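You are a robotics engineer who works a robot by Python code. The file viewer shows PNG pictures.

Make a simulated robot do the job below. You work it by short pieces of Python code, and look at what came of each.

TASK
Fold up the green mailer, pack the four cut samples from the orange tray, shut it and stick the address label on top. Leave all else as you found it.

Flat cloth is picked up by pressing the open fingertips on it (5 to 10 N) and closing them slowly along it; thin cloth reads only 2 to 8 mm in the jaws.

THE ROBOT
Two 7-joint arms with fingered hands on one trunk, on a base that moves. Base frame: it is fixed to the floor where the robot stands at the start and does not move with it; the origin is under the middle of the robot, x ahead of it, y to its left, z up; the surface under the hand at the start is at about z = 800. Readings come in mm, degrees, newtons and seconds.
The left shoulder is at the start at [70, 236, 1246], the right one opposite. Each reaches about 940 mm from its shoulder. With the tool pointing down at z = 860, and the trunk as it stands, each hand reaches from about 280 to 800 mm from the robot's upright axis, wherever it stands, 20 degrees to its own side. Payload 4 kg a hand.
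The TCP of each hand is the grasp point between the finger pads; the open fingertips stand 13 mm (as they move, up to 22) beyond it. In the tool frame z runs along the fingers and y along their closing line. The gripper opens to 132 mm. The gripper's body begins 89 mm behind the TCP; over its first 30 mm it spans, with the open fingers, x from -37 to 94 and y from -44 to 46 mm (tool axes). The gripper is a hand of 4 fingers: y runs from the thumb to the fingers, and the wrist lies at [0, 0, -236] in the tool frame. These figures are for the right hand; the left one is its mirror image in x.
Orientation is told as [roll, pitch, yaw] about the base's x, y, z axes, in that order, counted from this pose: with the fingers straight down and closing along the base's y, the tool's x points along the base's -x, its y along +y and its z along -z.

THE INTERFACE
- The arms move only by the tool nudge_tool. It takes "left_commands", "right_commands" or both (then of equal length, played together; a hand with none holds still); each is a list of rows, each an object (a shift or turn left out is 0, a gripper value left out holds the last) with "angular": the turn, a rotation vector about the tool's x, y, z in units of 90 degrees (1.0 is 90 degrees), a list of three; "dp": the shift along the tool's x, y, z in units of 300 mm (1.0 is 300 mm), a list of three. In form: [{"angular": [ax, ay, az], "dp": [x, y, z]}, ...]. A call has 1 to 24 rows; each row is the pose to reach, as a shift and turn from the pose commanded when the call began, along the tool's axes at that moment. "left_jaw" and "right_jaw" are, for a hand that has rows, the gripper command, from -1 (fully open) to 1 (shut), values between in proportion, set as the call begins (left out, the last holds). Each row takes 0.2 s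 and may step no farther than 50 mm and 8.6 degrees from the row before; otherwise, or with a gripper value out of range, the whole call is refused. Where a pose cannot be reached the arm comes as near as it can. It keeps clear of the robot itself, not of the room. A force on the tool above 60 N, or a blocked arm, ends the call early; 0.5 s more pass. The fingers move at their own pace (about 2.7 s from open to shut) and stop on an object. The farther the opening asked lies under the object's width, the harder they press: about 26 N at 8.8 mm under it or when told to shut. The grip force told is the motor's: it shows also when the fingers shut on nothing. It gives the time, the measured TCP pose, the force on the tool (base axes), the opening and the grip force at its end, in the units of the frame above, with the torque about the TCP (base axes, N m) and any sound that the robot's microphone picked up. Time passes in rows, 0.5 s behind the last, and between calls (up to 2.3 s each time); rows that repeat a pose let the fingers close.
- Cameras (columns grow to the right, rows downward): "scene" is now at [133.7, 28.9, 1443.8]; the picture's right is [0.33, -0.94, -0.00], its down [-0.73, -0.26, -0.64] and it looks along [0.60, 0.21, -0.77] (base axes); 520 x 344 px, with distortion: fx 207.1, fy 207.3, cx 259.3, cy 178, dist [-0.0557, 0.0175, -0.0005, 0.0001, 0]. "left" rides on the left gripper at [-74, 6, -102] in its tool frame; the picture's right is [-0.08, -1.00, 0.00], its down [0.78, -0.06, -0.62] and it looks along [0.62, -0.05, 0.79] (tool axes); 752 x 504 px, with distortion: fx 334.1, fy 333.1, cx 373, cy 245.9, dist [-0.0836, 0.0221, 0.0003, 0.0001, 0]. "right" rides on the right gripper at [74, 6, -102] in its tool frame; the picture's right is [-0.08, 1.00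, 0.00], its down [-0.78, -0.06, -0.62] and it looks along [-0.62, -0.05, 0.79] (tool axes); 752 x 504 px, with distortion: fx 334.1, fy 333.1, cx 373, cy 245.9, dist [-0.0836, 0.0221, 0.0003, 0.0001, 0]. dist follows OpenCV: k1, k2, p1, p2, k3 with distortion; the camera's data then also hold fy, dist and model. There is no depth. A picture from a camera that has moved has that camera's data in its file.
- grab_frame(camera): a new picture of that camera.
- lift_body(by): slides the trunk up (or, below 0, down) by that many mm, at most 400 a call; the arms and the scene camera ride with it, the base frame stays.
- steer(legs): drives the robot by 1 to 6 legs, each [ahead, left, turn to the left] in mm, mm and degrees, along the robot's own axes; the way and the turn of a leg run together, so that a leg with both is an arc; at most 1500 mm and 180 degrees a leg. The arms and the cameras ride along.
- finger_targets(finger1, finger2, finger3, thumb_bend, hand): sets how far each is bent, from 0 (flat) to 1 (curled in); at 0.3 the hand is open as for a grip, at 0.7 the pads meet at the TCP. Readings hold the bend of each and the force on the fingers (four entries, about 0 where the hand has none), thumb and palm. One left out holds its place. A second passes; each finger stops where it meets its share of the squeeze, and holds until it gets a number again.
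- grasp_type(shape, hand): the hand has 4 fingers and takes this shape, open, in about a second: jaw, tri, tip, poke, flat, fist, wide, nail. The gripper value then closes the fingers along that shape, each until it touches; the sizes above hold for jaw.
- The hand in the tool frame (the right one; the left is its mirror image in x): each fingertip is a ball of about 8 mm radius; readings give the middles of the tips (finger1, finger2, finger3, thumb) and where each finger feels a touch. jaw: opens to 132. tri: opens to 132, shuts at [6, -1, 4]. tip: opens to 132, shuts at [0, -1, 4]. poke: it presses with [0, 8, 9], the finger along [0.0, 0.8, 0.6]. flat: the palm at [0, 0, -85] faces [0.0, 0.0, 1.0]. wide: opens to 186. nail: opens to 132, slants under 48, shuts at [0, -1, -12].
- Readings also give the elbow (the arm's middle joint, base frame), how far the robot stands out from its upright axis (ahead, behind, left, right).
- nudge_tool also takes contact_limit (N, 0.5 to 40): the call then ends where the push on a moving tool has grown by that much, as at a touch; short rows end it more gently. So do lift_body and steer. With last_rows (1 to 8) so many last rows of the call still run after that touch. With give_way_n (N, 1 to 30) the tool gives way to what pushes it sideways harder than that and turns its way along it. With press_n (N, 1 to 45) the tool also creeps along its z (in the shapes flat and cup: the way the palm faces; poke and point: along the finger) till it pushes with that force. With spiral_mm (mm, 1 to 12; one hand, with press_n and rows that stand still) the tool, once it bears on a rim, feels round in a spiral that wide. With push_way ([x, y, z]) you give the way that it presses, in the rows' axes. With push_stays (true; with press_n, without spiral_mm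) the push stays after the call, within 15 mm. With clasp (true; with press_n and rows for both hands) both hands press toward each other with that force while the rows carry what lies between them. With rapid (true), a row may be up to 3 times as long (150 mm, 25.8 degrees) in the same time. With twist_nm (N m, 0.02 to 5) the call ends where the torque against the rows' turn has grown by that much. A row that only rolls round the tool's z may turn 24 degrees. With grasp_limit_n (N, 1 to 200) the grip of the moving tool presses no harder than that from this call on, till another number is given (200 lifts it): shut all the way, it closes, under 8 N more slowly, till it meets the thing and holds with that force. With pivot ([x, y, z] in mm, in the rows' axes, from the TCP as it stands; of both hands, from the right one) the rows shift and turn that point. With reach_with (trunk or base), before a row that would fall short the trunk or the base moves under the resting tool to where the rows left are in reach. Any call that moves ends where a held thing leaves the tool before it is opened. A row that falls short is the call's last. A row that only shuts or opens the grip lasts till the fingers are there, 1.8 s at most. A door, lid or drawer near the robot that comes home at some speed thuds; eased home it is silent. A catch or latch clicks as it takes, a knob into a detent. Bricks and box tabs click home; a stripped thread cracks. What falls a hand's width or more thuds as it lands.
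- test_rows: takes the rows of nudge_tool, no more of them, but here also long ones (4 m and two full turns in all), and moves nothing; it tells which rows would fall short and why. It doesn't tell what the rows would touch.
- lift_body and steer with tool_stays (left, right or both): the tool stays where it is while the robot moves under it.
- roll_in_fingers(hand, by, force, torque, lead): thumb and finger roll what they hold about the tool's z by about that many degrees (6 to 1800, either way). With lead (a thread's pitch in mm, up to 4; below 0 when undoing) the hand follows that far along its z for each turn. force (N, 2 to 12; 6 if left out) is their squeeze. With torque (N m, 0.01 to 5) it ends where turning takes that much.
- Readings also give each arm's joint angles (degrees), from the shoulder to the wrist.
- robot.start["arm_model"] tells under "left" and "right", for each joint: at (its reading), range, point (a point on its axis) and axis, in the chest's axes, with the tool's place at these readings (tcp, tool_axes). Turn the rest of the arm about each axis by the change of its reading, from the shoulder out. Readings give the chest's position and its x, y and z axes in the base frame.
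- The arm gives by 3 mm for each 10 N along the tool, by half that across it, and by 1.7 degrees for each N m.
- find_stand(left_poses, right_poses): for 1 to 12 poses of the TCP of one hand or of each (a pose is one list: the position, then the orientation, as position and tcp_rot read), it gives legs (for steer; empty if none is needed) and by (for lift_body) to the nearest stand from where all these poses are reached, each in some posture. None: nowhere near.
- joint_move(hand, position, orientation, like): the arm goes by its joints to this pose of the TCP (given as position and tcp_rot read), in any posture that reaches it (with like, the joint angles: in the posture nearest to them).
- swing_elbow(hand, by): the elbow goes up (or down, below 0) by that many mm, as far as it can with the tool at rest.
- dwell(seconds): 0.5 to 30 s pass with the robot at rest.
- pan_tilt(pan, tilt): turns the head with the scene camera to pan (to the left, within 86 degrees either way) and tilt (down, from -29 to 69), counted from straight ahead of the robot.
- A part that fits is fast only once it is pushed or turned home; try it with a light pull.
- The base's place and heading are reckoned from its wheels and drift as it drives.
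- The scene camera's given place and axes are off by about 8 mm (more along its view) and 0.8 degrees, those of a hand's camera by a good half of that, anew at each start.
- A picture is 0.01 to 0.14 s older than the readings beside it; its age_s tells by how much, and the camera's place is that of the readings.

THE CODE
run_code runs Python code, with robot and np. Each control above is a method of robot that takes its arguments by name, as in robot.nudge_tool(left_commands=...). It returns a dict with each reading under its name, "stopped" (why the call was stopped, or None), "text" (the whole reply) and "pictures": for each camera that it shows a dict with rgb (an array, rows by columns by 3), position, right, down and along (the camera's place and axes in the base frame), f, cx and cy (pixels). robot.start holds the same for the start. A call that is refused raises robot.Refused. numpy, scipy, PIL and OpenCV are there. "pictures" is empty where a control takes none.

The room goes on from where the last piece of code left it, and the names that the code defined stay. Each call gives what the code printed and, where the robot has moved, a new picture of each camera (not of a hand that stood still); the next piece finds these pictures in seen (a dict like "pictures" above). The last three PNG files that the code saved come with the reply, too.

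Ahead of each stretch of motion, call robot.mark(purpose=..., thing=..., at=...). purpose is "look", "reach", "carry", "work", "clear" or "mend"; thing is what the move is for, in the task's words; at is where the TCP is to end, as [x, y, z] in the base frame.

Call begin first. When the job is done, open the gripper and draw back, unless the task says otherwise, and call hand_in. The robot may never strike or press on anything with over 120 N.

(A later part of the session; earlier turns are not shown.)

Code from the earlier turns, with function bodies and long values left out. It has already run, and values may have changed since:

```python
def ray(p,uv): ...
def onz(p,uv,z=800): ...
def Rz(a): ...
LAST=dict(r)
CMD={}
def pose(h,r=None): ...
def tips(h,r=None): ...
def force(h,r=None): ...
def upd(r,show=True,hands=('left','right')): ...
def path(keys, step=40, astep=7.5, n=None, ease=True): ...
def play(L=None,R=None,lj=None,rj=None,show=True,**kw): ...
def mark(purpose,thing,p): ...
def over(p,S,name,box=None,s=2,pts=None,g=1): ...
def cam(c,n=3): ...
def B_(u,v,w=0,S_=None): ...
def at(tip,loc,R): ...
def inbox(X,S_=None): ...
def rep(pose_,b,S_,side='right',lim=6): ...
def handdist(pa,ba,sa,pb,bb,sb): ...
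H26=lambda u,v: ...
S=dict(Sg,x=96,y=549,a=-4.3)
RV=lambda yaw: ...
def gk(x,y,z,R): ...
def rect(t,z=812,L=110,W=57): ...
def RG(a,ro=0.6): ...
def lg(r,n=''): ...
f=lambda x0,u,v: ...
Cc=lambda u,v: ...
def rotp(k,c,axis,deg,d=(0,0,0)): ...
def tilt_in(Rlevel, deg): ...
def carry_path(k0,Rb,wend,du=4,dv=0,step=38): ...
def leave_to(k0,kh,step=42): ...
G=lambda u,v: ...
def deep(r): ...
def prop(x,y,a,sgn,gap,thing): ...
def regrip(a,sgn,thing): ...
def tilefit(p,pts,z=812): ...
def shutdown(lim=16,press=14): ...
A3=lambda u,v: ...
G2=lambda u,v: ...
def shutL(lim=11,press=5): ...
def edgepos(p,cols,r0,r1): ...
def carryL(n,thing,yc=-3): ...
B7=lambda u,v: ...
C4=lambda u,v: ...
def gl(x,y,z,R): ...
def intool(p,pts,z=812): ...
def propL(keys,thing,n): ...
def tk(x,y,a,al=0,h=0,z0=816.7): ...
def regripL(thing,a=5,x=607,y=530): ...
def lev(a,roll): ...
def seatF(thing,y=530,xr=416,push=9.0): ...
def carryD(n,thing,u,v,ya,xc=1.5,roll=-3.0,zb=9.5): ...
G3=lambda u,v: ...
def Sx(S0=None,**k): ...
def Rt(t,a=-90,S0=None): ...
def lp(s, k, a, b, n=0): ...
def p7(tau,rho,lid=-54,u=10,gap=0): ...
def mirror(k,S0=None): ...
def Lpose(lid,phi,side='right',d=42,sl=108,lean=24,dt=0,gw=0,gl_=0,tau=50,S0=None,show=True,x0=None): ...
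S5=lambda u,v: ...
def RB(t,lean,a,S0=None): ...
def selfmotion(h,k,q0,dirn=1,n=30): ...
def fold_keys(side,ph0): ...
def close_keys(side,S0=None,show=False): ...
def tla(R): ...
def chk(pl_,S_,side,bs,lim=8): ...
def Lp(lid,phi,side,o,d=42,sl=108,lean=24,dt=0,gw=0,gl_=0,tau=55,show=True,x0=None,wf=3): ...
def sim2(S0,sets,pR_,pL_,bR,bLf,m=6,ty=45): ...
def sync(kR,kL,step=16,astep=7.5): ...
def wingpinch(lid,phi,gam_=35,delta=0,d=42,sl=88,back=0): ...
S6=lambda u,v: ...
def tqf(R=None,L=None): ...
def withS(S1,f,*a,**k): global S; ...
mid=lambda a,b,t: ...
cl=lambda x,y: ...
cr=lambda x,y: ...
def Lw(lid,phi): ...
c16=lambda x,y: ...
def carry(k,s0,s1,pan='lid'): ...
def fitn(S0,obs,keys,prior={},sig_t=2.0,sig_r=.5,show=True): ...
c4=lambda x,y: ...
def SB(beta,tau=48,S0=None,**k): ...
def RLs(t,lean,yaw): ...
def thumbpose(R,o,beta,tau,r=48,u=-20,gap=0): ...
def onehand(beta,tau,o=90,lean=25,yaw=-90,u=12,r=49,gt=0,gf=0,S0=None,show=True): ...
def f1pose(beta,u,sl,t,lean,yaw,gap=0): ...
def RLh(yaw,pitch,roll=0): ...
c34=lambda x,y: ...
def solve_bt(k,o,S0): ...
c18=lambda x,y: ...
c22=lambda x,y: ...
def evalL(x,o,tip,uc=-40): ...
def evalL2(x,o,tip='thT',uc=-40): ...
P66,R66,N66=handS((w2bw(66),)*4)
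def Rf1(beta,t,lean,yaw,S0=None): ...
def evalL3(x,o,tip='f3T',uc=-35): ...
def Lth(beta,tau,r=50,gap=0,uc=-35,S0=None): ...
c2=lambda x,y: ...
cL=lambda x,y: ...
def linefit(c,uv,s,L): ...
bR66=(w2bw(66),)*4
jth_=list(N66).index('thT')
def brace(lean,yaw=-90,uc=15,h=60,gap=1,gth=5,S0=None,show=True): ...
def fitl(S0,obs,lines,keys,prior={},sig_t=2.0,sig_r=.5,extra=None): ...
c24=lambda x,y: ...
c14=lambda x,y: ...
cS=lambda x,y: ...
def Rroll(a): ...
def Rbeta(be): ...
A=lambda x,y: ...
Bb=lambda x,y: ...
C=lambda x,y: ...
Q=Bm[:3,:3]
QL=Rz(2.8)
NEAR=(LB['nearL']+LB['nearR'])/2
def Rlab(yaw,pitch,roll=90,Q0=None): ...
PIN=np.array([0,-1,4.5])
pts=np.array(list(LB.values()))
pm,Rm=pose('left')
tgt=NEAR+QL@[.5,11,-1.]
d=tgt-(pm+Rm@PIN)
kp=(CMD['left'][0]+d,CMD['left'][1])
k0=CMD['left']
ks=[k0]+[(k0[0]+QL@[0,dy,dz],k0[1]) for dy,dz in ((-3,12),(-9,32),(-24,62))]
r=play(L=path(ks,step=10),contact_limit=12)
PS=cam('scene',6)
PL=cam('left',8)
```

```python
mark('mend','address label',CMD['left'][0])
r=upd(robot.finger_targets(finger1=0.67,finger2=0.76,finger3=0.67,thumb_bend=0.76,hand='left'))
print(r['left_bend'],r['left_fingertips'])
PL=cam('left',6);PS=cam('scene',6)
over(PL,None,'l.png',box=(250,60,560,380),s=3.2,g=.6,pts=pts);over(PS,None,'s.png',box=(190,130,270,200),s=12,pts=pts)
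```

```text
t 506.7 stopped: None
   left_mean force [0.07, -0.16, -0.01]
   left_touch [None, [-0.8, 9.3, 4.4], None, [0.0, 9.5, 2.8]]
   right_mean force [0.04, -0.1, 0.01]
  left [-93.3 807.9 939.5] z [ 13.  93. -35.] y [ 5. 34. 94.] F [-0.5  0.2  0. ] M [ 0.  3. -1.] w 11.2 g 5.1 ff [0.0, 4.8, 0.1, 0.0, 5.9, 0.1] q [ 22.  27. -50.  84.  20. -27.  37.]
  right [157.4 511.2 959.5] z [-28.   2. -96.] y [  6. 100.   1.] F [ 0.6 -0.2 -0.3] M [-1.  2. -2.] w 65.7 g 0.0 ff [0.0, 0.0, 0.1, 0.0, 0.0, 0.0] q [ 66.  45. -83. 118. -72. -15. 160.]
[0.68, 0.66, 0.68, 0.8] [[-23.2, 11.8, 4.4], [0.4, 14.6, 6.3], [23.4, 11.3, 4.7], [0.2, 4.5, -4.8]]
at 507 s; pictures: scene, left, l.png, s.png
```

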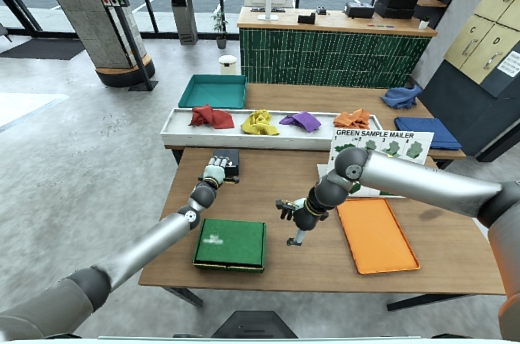

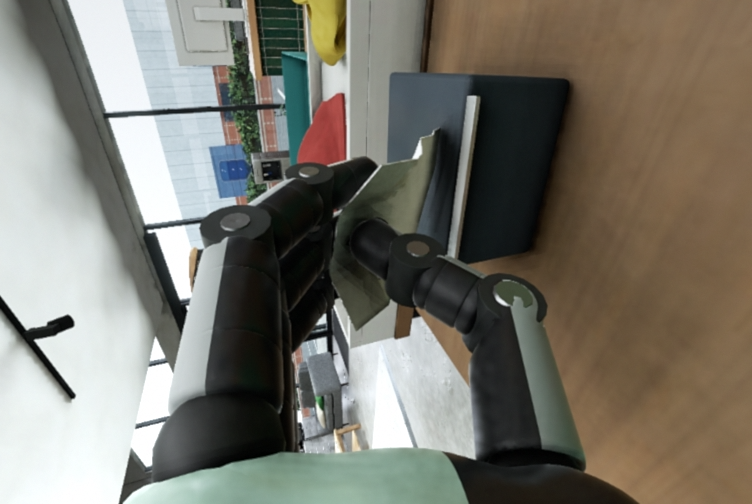

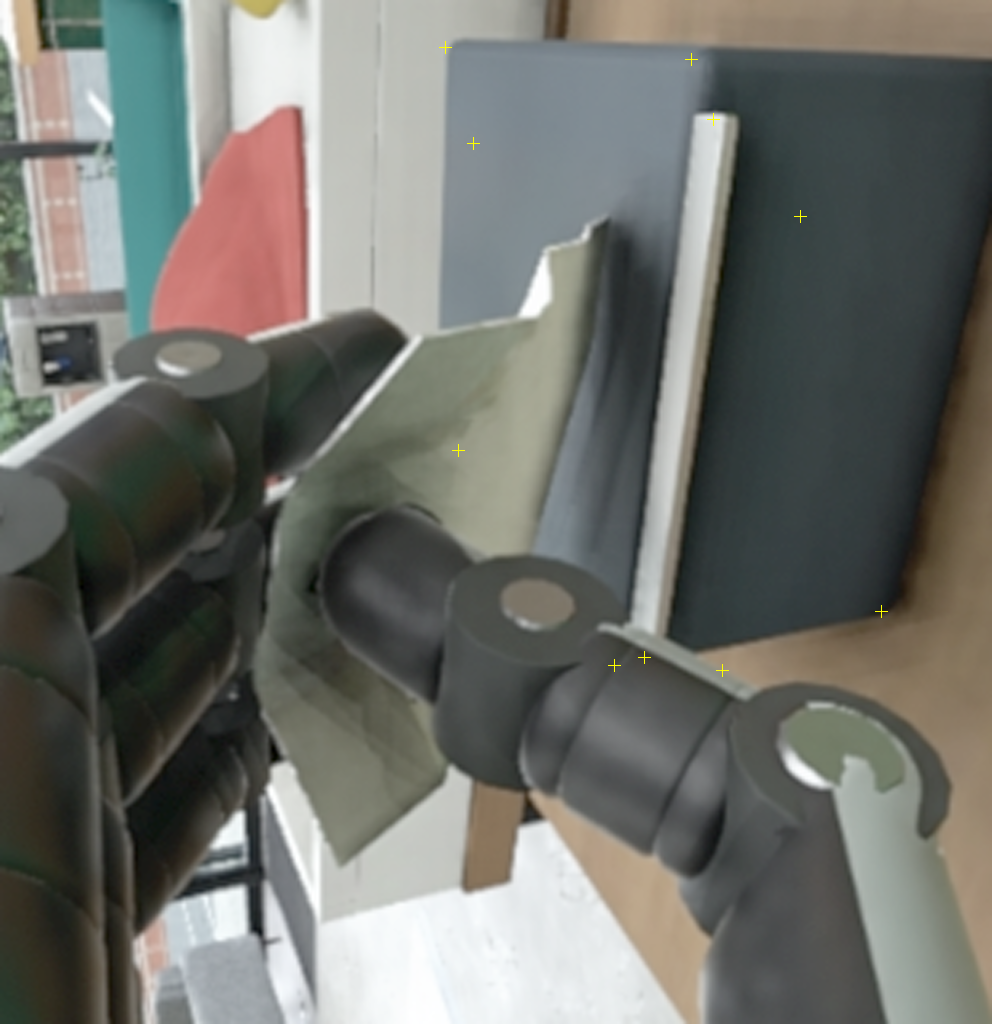

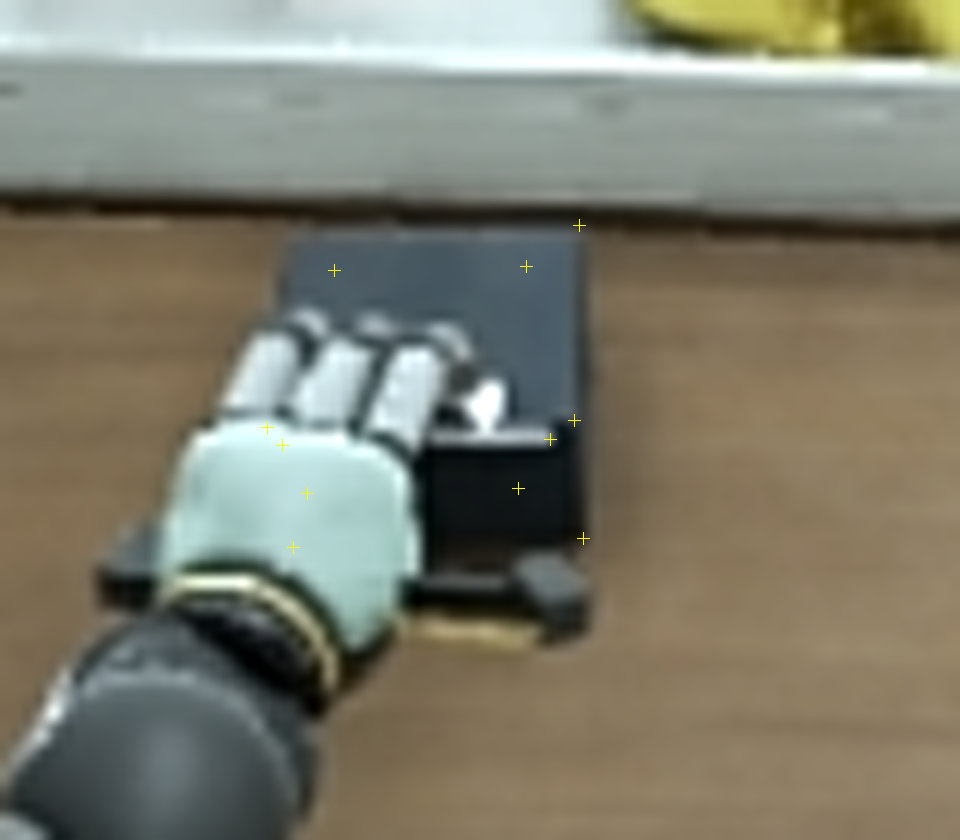

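```python
c32=lambda x,y:np.array([250+(x+.5)/3.2-.5,60+(y+.5)/3.2-.5])
print('far right corner on top',onz(PL,[c32(606,218)],875.5).round(1),'far edge pt',onz(PL,[c32(535,545)],875.5).round(1))
p,R=pose('left');PINW=np.array([0,9.4,3.6]);print('pinch',(p+R@PINW).round(1))
t=robot.test_rows(left_commands=[{'dp':[0,0,0]}]);print({k:t[k] for k in t if k.startswith('left_') and k[5:9] in('bend','fing','touc','grip')})
over(PL,None,'l.png',box=(310,110,460,340),s=5,g=.45)
```

```text
far right corner on top [[-67.3 879.9 875.5]] far edge pt [[-145.6  894.5  875.5]]
pinch [-92.3 814.5 947.1]
{}
at 507 s; pictures: scene, l.png
```

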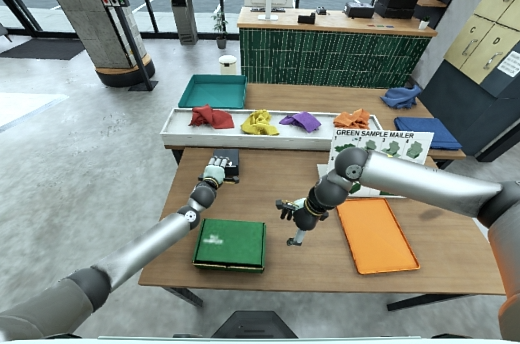

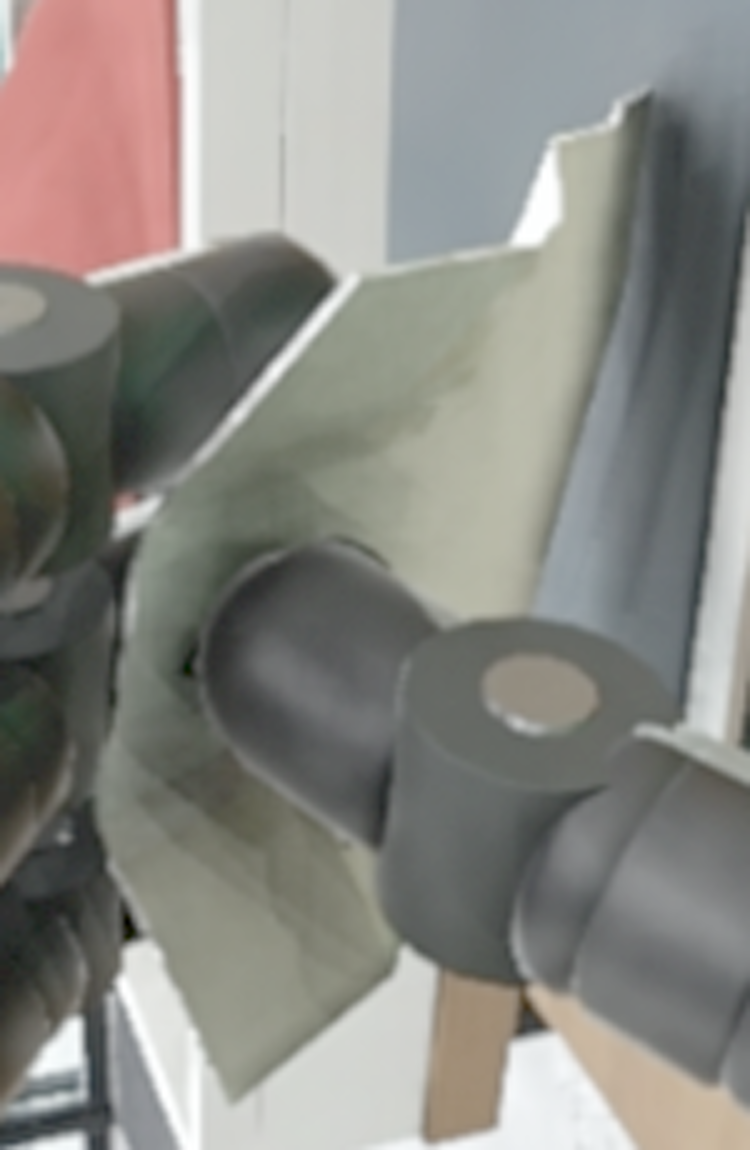

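```python
k0=CMD['left'];k1=(k0[0]+QL@[0,-12,45],Rlab(10,14))
mark('carry','address label',k1[0])
r=play(L=path([k0,k1],step=14));print(r['left_bend'],r['left_fingertips'])
PL=cam('left',6);PS=cam('scene',6)
over(PL,None,'l.png',box=(250,60,560,380),s=3.2,g=.5,pts=pts);over(PS,None,'s.png',box=(190,130,270,200),s=12,pts=pts)
```

```text
t 507.9 stopped: None
   left_touch [None, [-0.6, 9.3, 4.1], None, [-0.3, 9.3, 3.1]]
   left joints allow a turn about the tool's z of [270.0, -170.0]
  left [-94.8 795.3 985.2] z [ 13.  96. -24.] y [ 4. 24. 97.] F [-0.2  0.2  0.4] M [-1.  1.  0.] w 11.3 g 5.7 ff [0.1, 4.9, 0.1, 0.0, 5.6, 0.1] q [ 19.  29. -50.  92.  25. -26.  34.]
  right [157.4 511.  959.5] z [-28.   2. -96.] y [  6. 100.   1.] F [ 1.4 -0.6  0.1] M [-1. -1. -1.] w 65.7 g 0.0 ff [0.0, 0.0, 0.0, 0.0, 0.0, 0.0] q [ 66.  45. -83. 118. -72. -15. 160.]
[0.67, 0.65, 0.67, 0.79] [[-22.7, 12.3, 4.7], [0.4, 14.6, 6.3], [23.0, 12.0, 4.5], [0.3, 5.4, -4.9]]
at 508 s; pictures: scene, left, l.png, s.png
```

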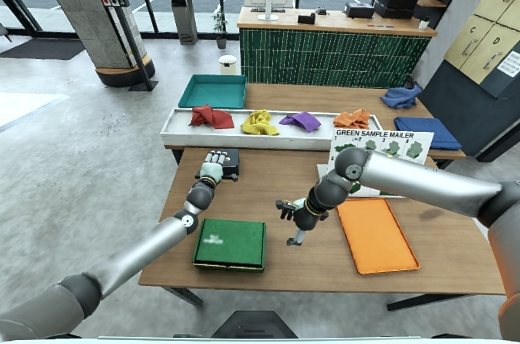

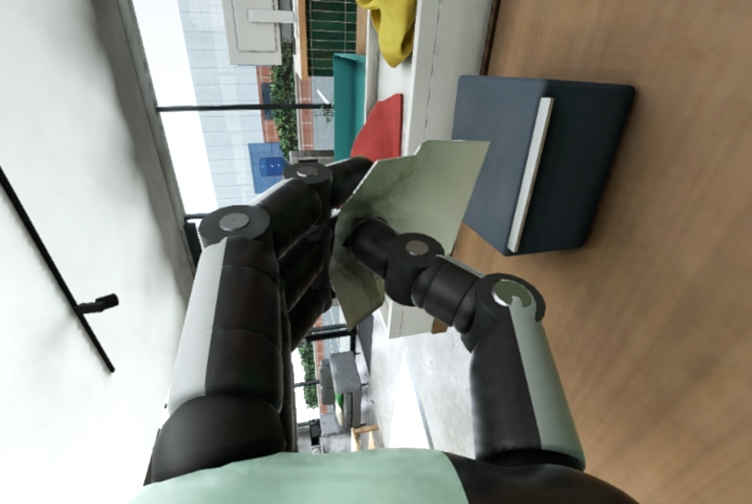

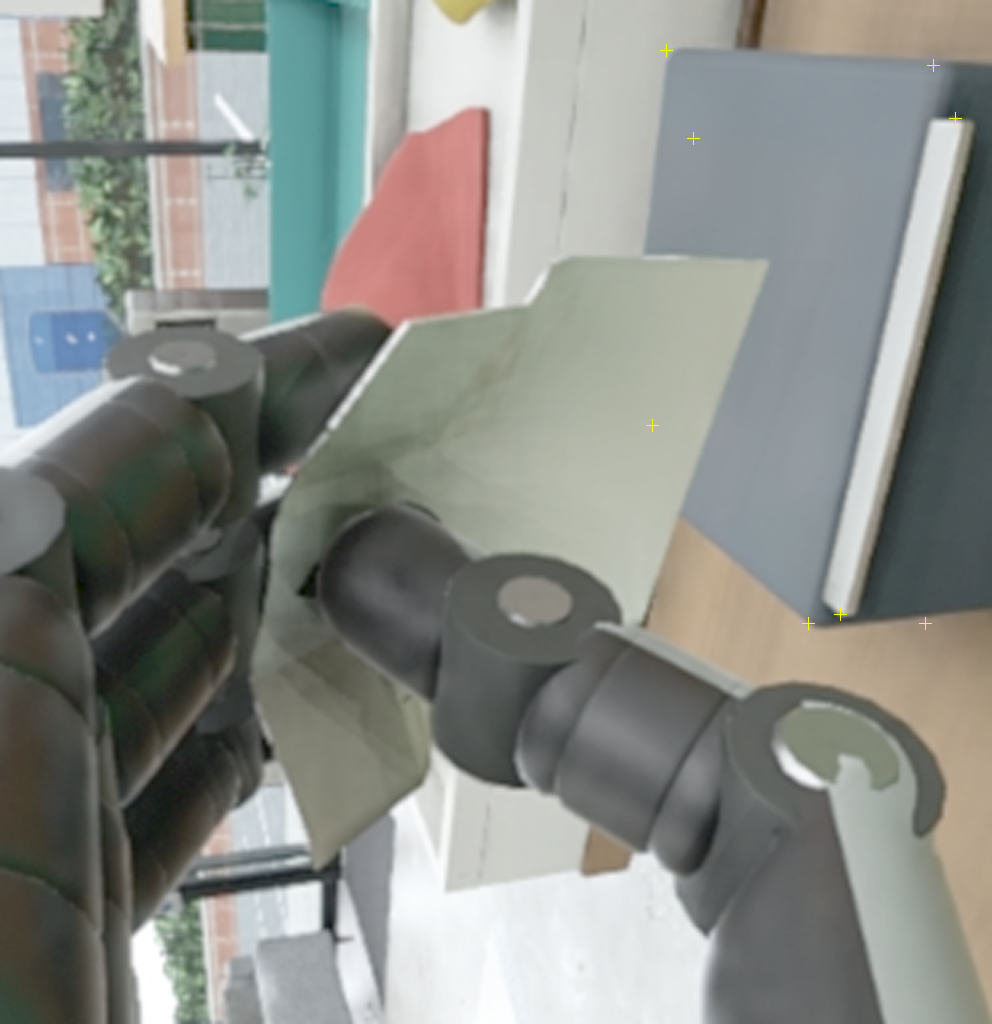

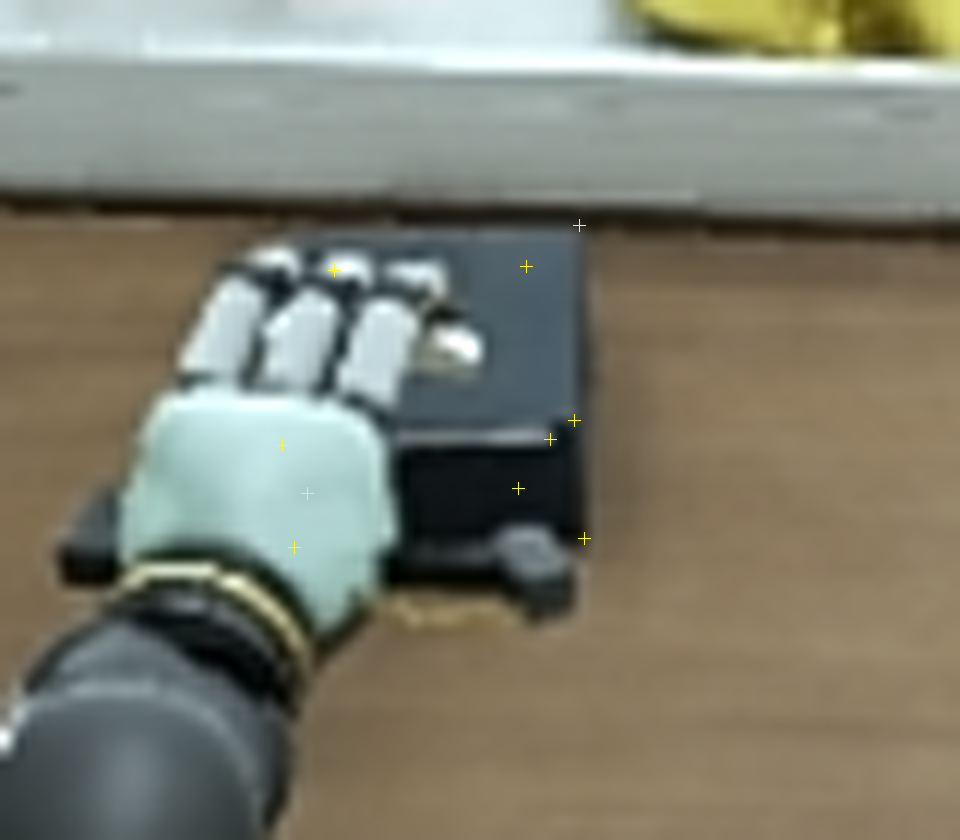

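```python
p,R=pose('left');pin=p+R@PINW
for xo in (39,33):
    out=[]
    for px in ((405,322),(527,304),(550,265),(568,257),(767,261)):
        v=ray(PL,[c32(*px)])[0];n=QL[:,0];t=((pin+xo*n-PL['position'])@n)/(v@n);out.append((PL['position']+t*v-pin)@QL)
    out=np.array(out);print(xo,out.round().tolist(),np.linalg.norm(np.diff(out,axis=0),axis=1).round())
# far edge: two rays, both ends level
v1=ray(PL,[c32(767,261)])[0];v2=ray(PL,[c32(642,622)])[0]
for dist in (125,135,145,155):
    X1=PL['position']+dist*v1;X2=PL['position']+v2*(X1[2]-PL['position'][2])/v2[2];print(dist,((X1-pin)@QL).round(),((X2-pin)@QL).round(),np.linalg.norm(X1-X2).round())
print((PL['position']-pin)@QL)
```

```text
39 [[39.0, -43.0, 5.0], [39.0, -38.0, -6.0], [39.0, -22.0, -15.0], [39.0, -18.0, -18.0], [39.0, -21.0, -40.0]] [13. 18.  5. 22.]
33 [[33.0, -19.0, -1.0], [33.0, -13.0, -16.0], [33.0, 9.0, -27.0], [33.0, 14.0, -32.0], [33.0, 10.0, -60.0]] [17. 24.  7. 28.]
125 [ 39. -20. -41.] [-14.  -5. -41.] 55.0
135 [ 37. -12. -46.] [-20.   5. -46.] 60.0
145 [ 36.  -3. -51.] [-26.  14. -51.] 64.0
155 [ 34.   5. -57.] [-32.  24. -57.] 69.0
[  59.  -123.1   26.8]
at 508 s; pictures: none, as the robot has not moved
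```

```python
QH=QL@Rz(-10)
def hit(px,xo,P_=None,cf=None):
    P_=P_ or PL;v=ray(P_,[(cf or c32)(*px)])[0];n=QH[:,0];t=((pin+xo*n-P_['position'])@n)/(v@n);return ((P_['position']+t*v-pin)@QH)
for xo in (15,20,25): X=hit((767,261),xo);print('far right',X.round(),np.hypot(*X[1:]).round())
print([hit(px,39*.985-l*.174).round().tolist() for px,l in(((405,322),-11),((527,304),20),((560,260),55),((767,261),104))])
print('near left',hit((320,868),-36).round(),'left edge',hit((425,778),-40).round())
```

```text
far right [ 15.  56. -88.] 105.0
far right [ 20.  43. -79.] 90.0
far right [ 25.  30. -70.] 77.0
[[40.0, -23.0, 2.0], [35.0, -7.0, -16.0], [29.0, 22.0, -32.0], [20.0, 42.0, -79.0]]
near left [-36. -24.   8.] left edge [-40.  -7. -11.]
at 508 s; pictures: none, as the robot has not moved
```

```python
bLab=(.67,.65,.67,.79)
WL=76.5
def Lpin(u,v,h,yaw,pitch): return at(B_(u,v,WL+h),PINW,Rlab(yaw,pitch,Q0=Q))
kh=Lpin(40,16,100,7,14)
lay=[kh,Lpin(40,14,85,7,14),Lpin(36,-3,68,8,17),Lpin(32,-17,52,9,21),Lpin(29,-24,43,10,25)]
wd=Lpin(22,-72,48,12,25)
k0=CMD['left']
pc=path([k0,(np.array([-60,690,1000.]),mid(k0,kh,.4)[1]),(kh[0]+[-10,45,12],kh[1]),kh],step=32)
print(len(pc),tqf(L=pc+path(lay+[wd],step=25)))
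for k in lay+[wd]: print(rep(k,bLab,S,'left',lim=20),handdist(k,bLab,'left',CMD['right'],bR66,'right'))
mark('carry','address label',kh[0])
r=play(L=pc);print(r['left_bend'],r['left_fingertips'])
PL=cam('left',4);PS=cam('scene',6)
tg=np.array([B_(u,v,WL) for u in(-11,67) for v in(-53,62)])
over(PL,S,'l.png',s=1.7,g=.6,pts=tg);over(PS,None,'s.png',box=(170,195,310,300),s=7,pts=tg)
```

```text
10 every row is in reach
 (85, np.str_('cam'), np.str_('thm'))
 (85, np.str_('cam'), np.str_('thd'))
 (100, np.str_('cam'), np.str_('thd'))
F/thm 17, F/thp 19, lid/thm 19, tuck/thm 19 (113, np.str_('cam'), np.str_('thd'))
F/thm 10, F/thp 16, lid/thd 20, lid/thm 16, tuck/thm 17 (120, np.str_('f1d'), np.str_('thT'))
 (137, np.str_('f1d'), np.str_('thT'))
t 510.2 stopped: None
   left_touch [None, [0.0, 8.8, 4.4], None, [-0.3, 8.8, 3.1]]
   left joints allow a turn about the tool's z of [180.0, -180.0]
  left [  3.5 508.4 969.2] z [ 19.  95. -25.] y [ 5. 24. 97.] F [-0.5 -0.2  1.1] M [-1. -1.  1.] w 11.3 g 5.3 ff [0.0, 4.9, 0.2, 0.0, 5.5, 0.0] q [ -9.  28. -69. 118.  60. -14.   1.]
  right [157.6 510.8 959.6] z [-28.   2. -96.] y [  6. 100.   1.] F [ 0.9 -0.  -0.2] M [ 2.  2. -1.] w 65.7 g 0.1 ff [0.0, 0.0, 0.0, 0.0, 0.0, 0.0] q [ 66.  45. -83. 117. -72. -15. 160.]
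[0.67, 0.65, 0.67, 0.79] [[-22.7, 12.3, 4.7], [0.4, 14.6, 6.3], [23.0, 12.0, 4.5], [0.3, 5.4, -4.9]]
at 510 s; pictures: scene, left, l.png, s.png
```

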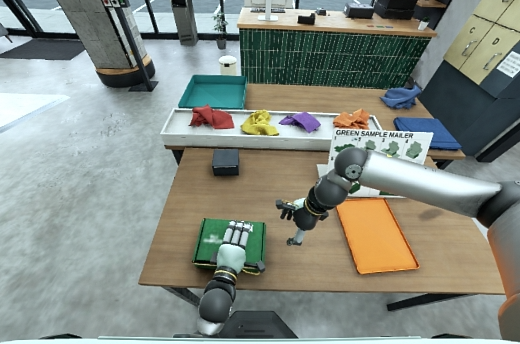

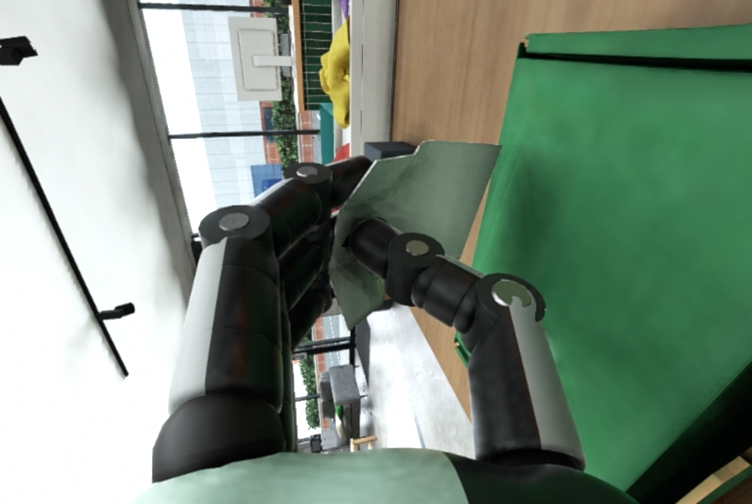

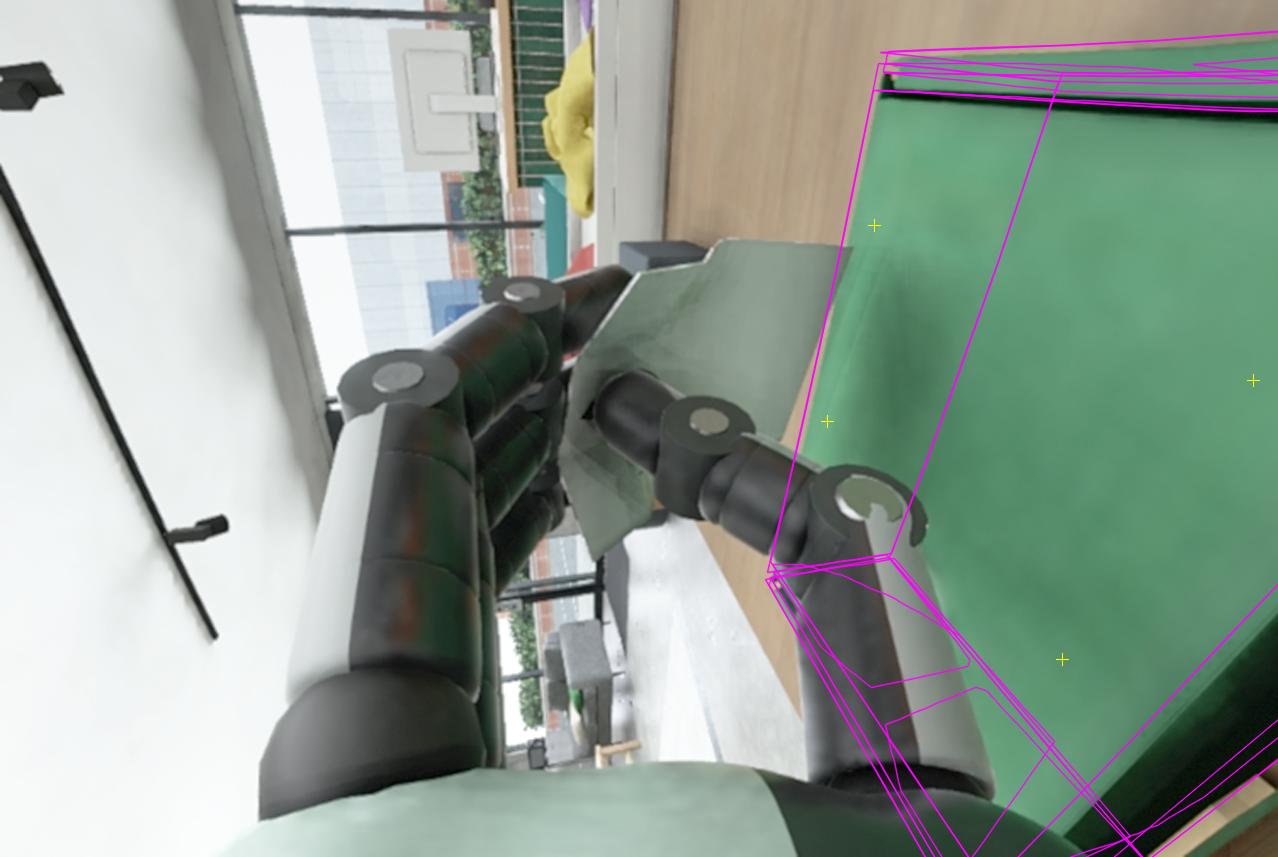

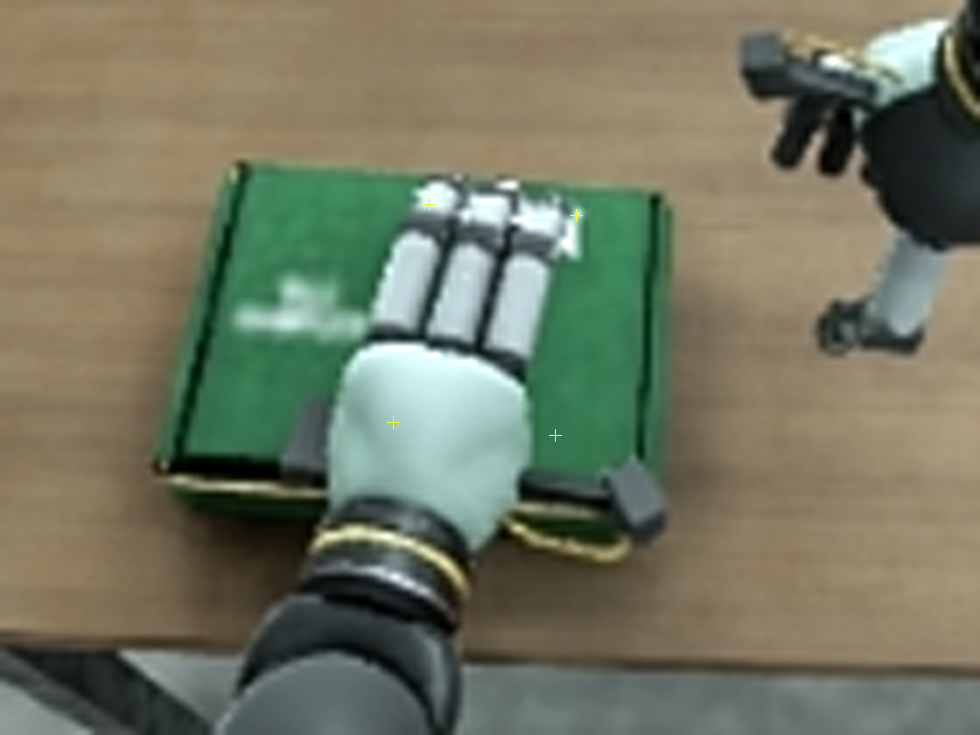

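```python
p,R=pose('left');pin=p+R@PINW;print('pinch',inbox(pin).round(1))
c17=lambda x,y:np.array([(x+.5)/1.7-.5,(y+.5)/1.7-.5])
v=ray(PL,[c17(852,247)])[0]
for dist in (170,185,195,205,215,225):
    X=PL['position']+dist*v;print(dist,inbox(X).round(),'rel',((X-pin)@Q).round(),np.linalg.norm(X-pin).round())
print('expected corner distance for free length 97/104:',np.hypot(39,97).round(),np.hypot(39,104).round())
```

```text
pinch [ 39.   13.1 176.5]
170 [ 69.  28. 107.] rel [ 30.  15. -69.] 77.0
185 [65. 40. 99.] rel [ 26.  27. -78.] 87.0
195 [63. 48. 93.] rel [ 24.  35. -83.] 94.0
205 [61. 56. 87.] rel [ 22.  43. -89.] 102.0
215 [59. 64. 82.] rel [ 20.  51. -95.] 110.0
225 [57. 72. 76.] rel [  18.   59. -101.] 118.0
expected corner distance for free length 97/104: 105.0 111.0
at 510 s; pictures: none, as the robot has not moved
```

```python
lay=[CMD['left'],Lpin(45,15,90,7,14),Lpin(39,-5,72,8,17),Lpin(33,-18,55,9,21),Lpin(29,-25,43,10,26)]
pl=path(lay,step=10,astep=4);print(len(pl))
mark('carry','address label',lay[-1][0])
r=play(L=pl)
PL=cam('left',4);PS=cam('scene',6)
over(PL,None,'l.png',box=(250,40,600,380),s=3,g=.7,pts=tg);over(PS,None,'s.png',box=(170,195,310,300),s=7,pts=tg)
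```

```text
8
t 512.2 stopped: None
   left_touch [None, [0.3, 9.2, 4.2], None, [0.2, 9.9, 2.5]]
   left joints allow a turn about the tool's z of [180.0, -180.0]
  left [-11.9 468.2 912.7] z [ 23.  87. -44.] y [12. 42. 90.] F [-0.  -1.1 -0.4] M [ 3.  2. -2.] w 11.3 g 4.9 ff [0.0, 4.8, 0.0, 0.1, 5.6, 0.1] q [-12.  33. -69. 119.  56. -22.   5.]
  right [157.5 511.1 959.5] z [-28.   2. -96.] y [  6. 100.   1.] F [ 0.3  0.1 -0.5] M [ 1.  1. -2.] w 65.7 g 0.0 ff [0.0, 0.0, 0.0, 0.0, 0.0, 0.0] q [ 66.  45. -83. 117. -72. -15. 160.]
at 512 s; pictures: scene, left, l.png, s.png
```

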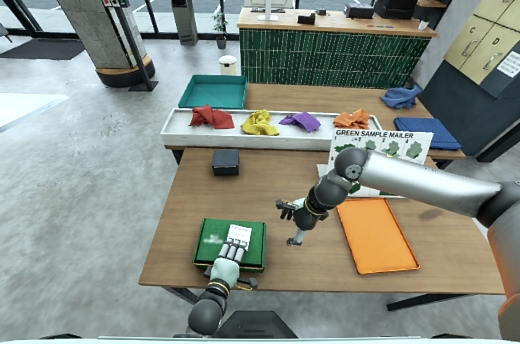

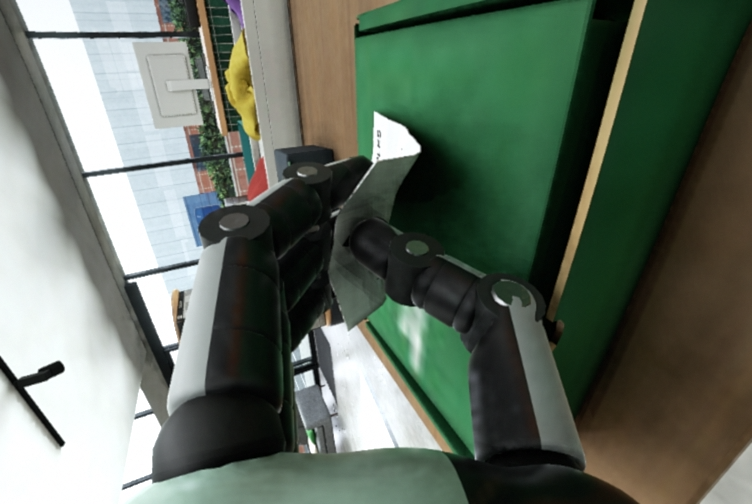

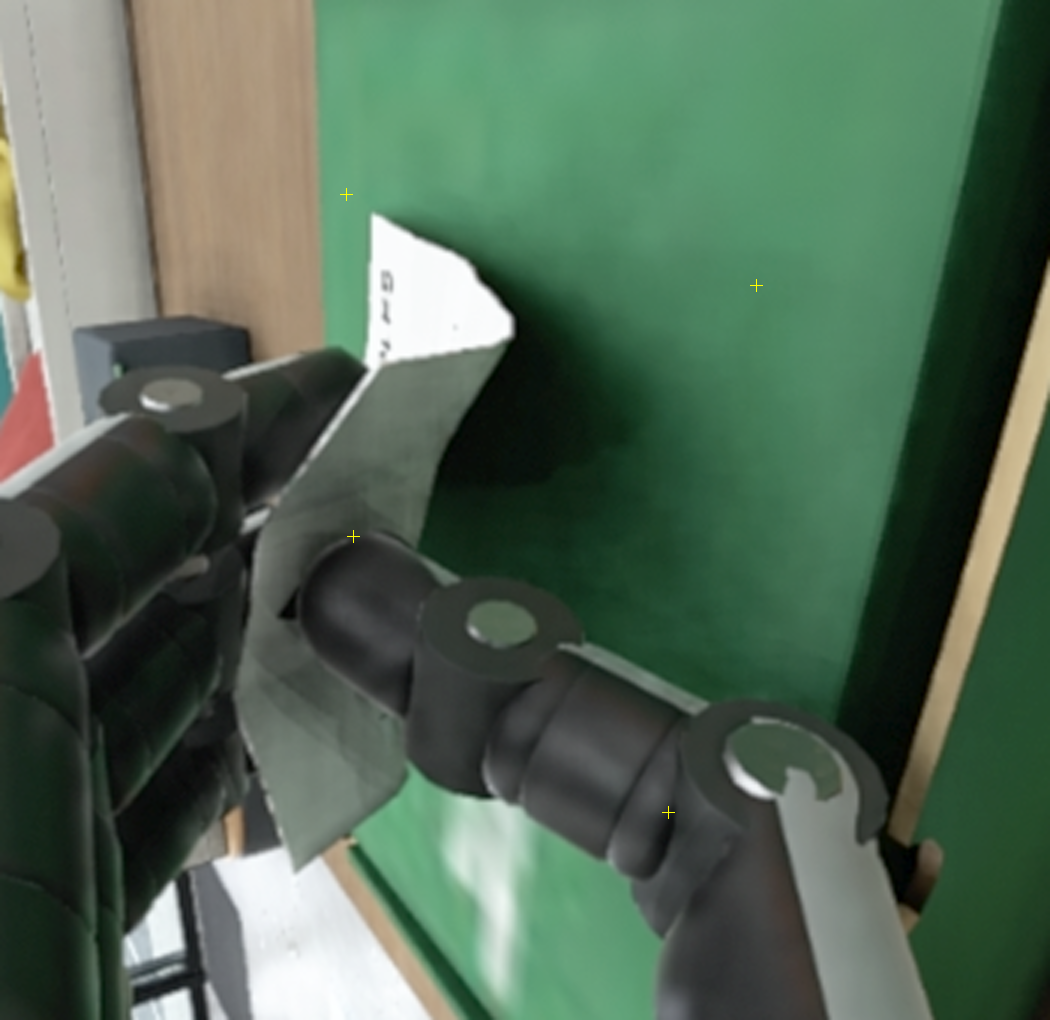

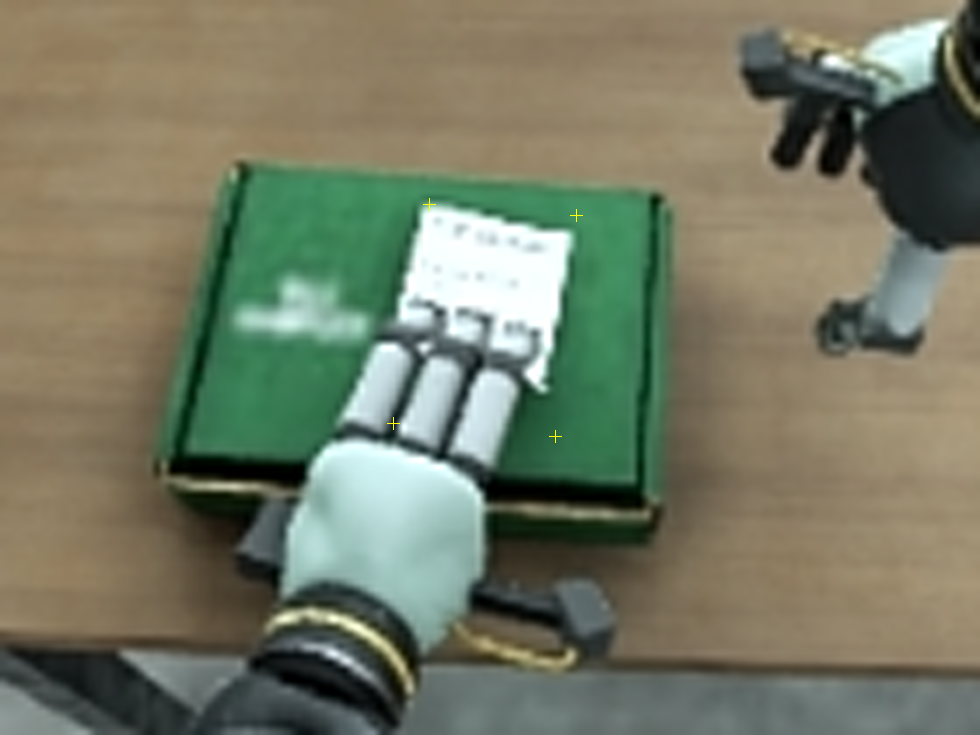

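```python
Rr_=RB(-8,14,-90)
def Rth(u,v,h,R=None):
    R=Rr_ if R is None else R;return (B_(u,v,WL+10.5+h)-R@P66[jth_],R)
ks=[CMD['right'],Rth(95,44,52),Rth(34,44,22),Rth(27,43,4)]
pl=path(ks,step=26);print(len(pl),tqf(R=pl),[handdist(k,bR66,'right',CMD['left'],bLab,'left')[0] for k in pl],rep(pl[-1],bR66,S,lim=10))
mark('work','address label',ks[-1][0])
play(R=pl,show=False);print(force('right'),LAST['right_finger forces'])
r=play(R=[ks[-1]]*5,press_n=6,push_way=list(Rr_.T@[0,0,-1.]),push_stays=True)
print(inbox(tips('right')).round(1))
PL=cam('left',3);PR=cam('right',3)
over(PL,None,'l.png',box=(250,40,600,380),s=3,g=.7,pts=tg);over(PR,None,'r.png',s=1.5,g=.8,pts=tg)
```

```text
8 every row is in reach [107, 95, 83, 72, 59, 50, 43, 40] lid/thT 7
[0.  1.  0.3] [0.0, 0.1, 0.0, 0.0, 0.1, 0.0]
t 516.6 stopped: None
   left_mean force [-0.46, -1.12, 0.57]
   left_touch [None, [0.5, 9.9, -2.1], None, [5.5, -3.7, 10.2]]
   right_mean force [0.08, 0.19, 2.87]
   right_still pressing with 6
   right_touch [None, None, None, [-5.9, -47.7, 13.0]]
   right joints allow a turn about the tool's z of [30.0, -360.0]
  left [-11.7 466.4 914.3] z [ 23.  87. -44.] y [11. 42. 90.] F [-2.7 -2.9  2.3] M [-9.  6.  5.] w 14.8 g 4.2 ff [0.1, 2.5, 0.0, 0.0, 5.7, 0.0] q [-12.  33. -69. 120.  56. -22.   4.]
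  right [  2.1 588.  885.2] z [-25. -12. -96.] y [  6.  99. -14.] F [3.  1.2 6.8] M [-36.  -3.  13.] w 65.7 g 0.0 ff [0.0, 0.0, 0.1, 0.0, 7.2, 0.0] q [ 68.  10. -91.  71. -69.  -5. 152.]
[[  7.3 128.   79.5]
 [ 30.2 126.7  73.8]
 [ 52.2 126.2  67.9]
 [ 30.7  43.5  87.4]]
at 517 s; pictures: scene, right, left, l.png, r.png
```

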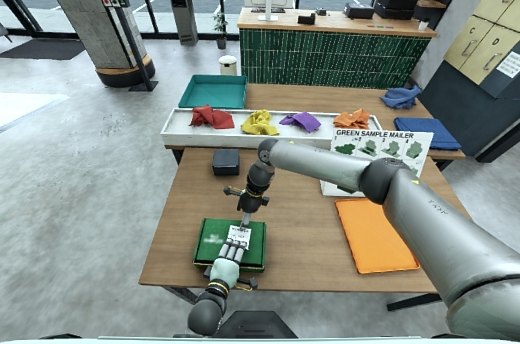

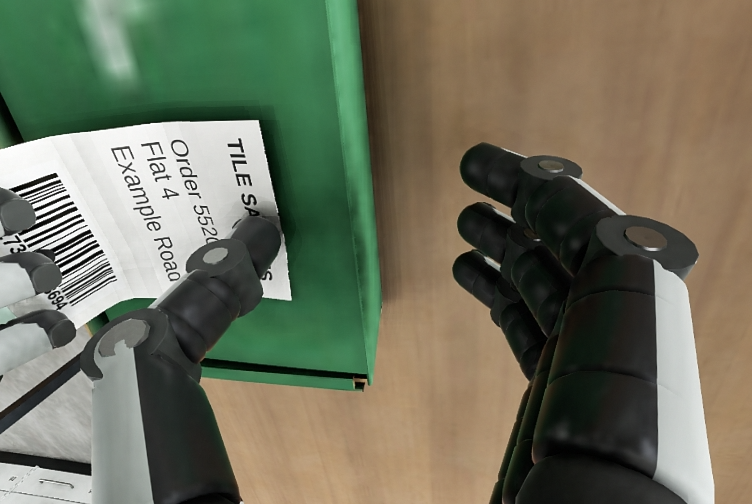

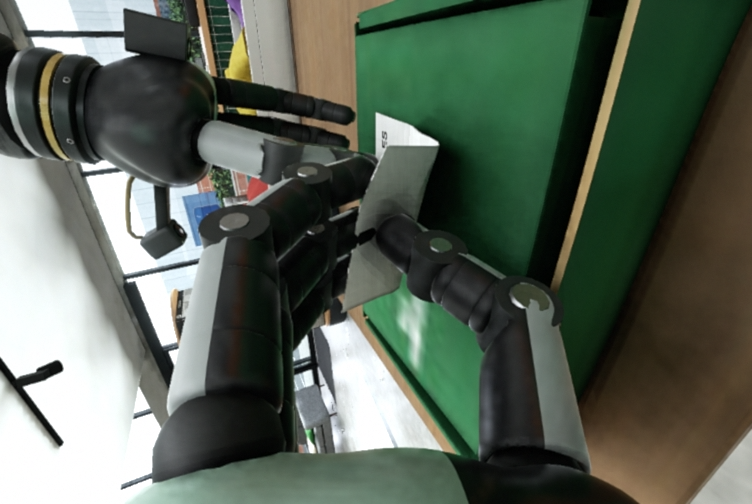

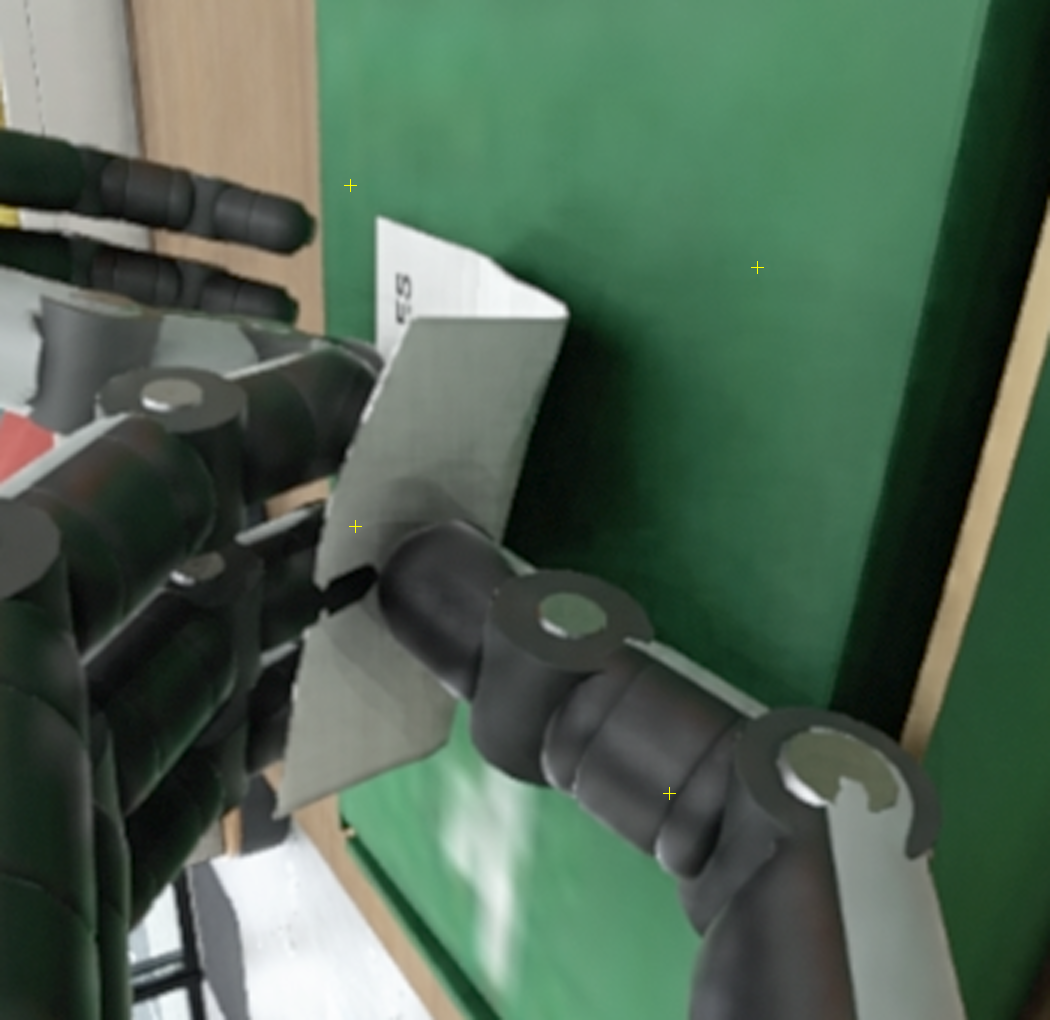

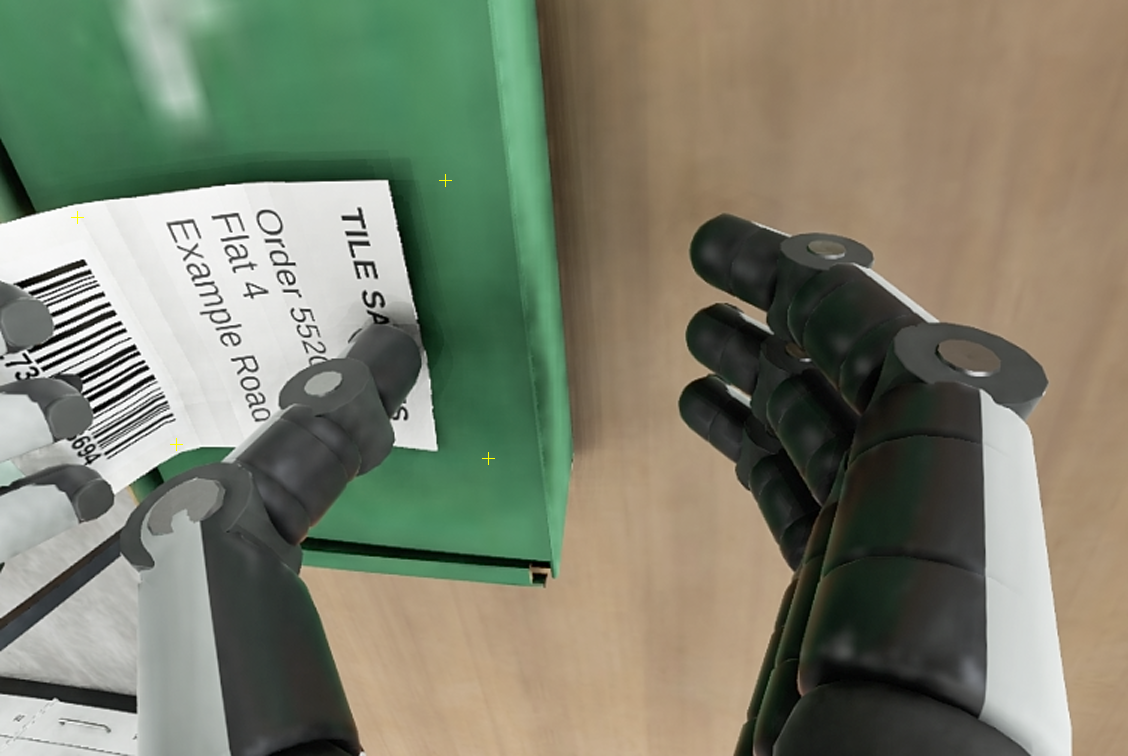

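```python
k0=CMD['left'];k1=(k0[0]+Q@[-4,-22,2],k0[1]);k2=(k0[0]+Q@[-16,-50,12],Rlab(16,24,Q0=Q));k3=(B_(-70,-108,150),Rlab(34,20,80,Q0=Q));k4=(B_(-175,-100,165),Rlab(44,18,68,Q0=Q))
pl=path([k0,k1,k2,k3,k4],step=24);bo_=(.58,.58,.58,.72)
print(len(pl),tqf(L=pl),chk([k0]+pl,S,'left',[bo_],lim=12))
mark('clear','address label',k4[0])
r=upd(robot.finger_targets(finger1=0.58,finger2=0.58,finger3=0.58,thumb_bend=0.72,hand='left'))
print(r['left_bend'],r['left_fingertips'])
PL=cam('left',3);PR=cam('right',3)
over(PL,None,'l.png',box=(250,40,600,380),s=3,g=.7,pts=tg);over(PR,None,'r.png',box=(0,40,400,400),s=2.5,g=.9,pts=tg)
```

```text
11 every row is in reach [(0, 'F/thm 7, lid/thd 10, lid/thm 10, tuck/thm 12'), (1, 'F/thm 8')]
t 518.6 stopped: None
   left_mean force [-0.78, -1.06, 0.36]
   left_touch [None, None, None, [6.1, -17.3, 14.3]]
   right_mean force [0.74, 0.41, 5.77]
   right_still pressing with 6
   right_touch [None, None, None, [-6.0, -48.7, 13.0]]
  left [-12.6 468.6 912.3] z [ 23.  87. -44.] y [11. 42. 90.] F [-0.5  0.6  0. ] M [2. 6. 0.] w 34.3 g 0.5 ff [0.0, 0.0, 0.0, 0.1, 0.4, 0.1] q [-12.  33. -69. 120.  56. -23.   5.]
  right [  1.4 587.  884.5] z [-25. -13. -96.] y [  7.  99. -15.] F [0.9 0.1 6.6] M [-33.  -3.   2.] w 66.0 g 0.1 ff [0.0, 0.0, 0.0, 0.0, 6.4, 0.1] q [ 68.  10. -91.  70. -69.  -5. 152.]
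[0.57, 0.58, 0.57, 0.66] [[-23.5, 29.4, 5.0], [-0.2, 28.5, 6.2], [22.5, 29.0, 5.1], [0.2, -14.7, 2.8]]
at 519 s; pictures: scene, left, l.png, r.png
```

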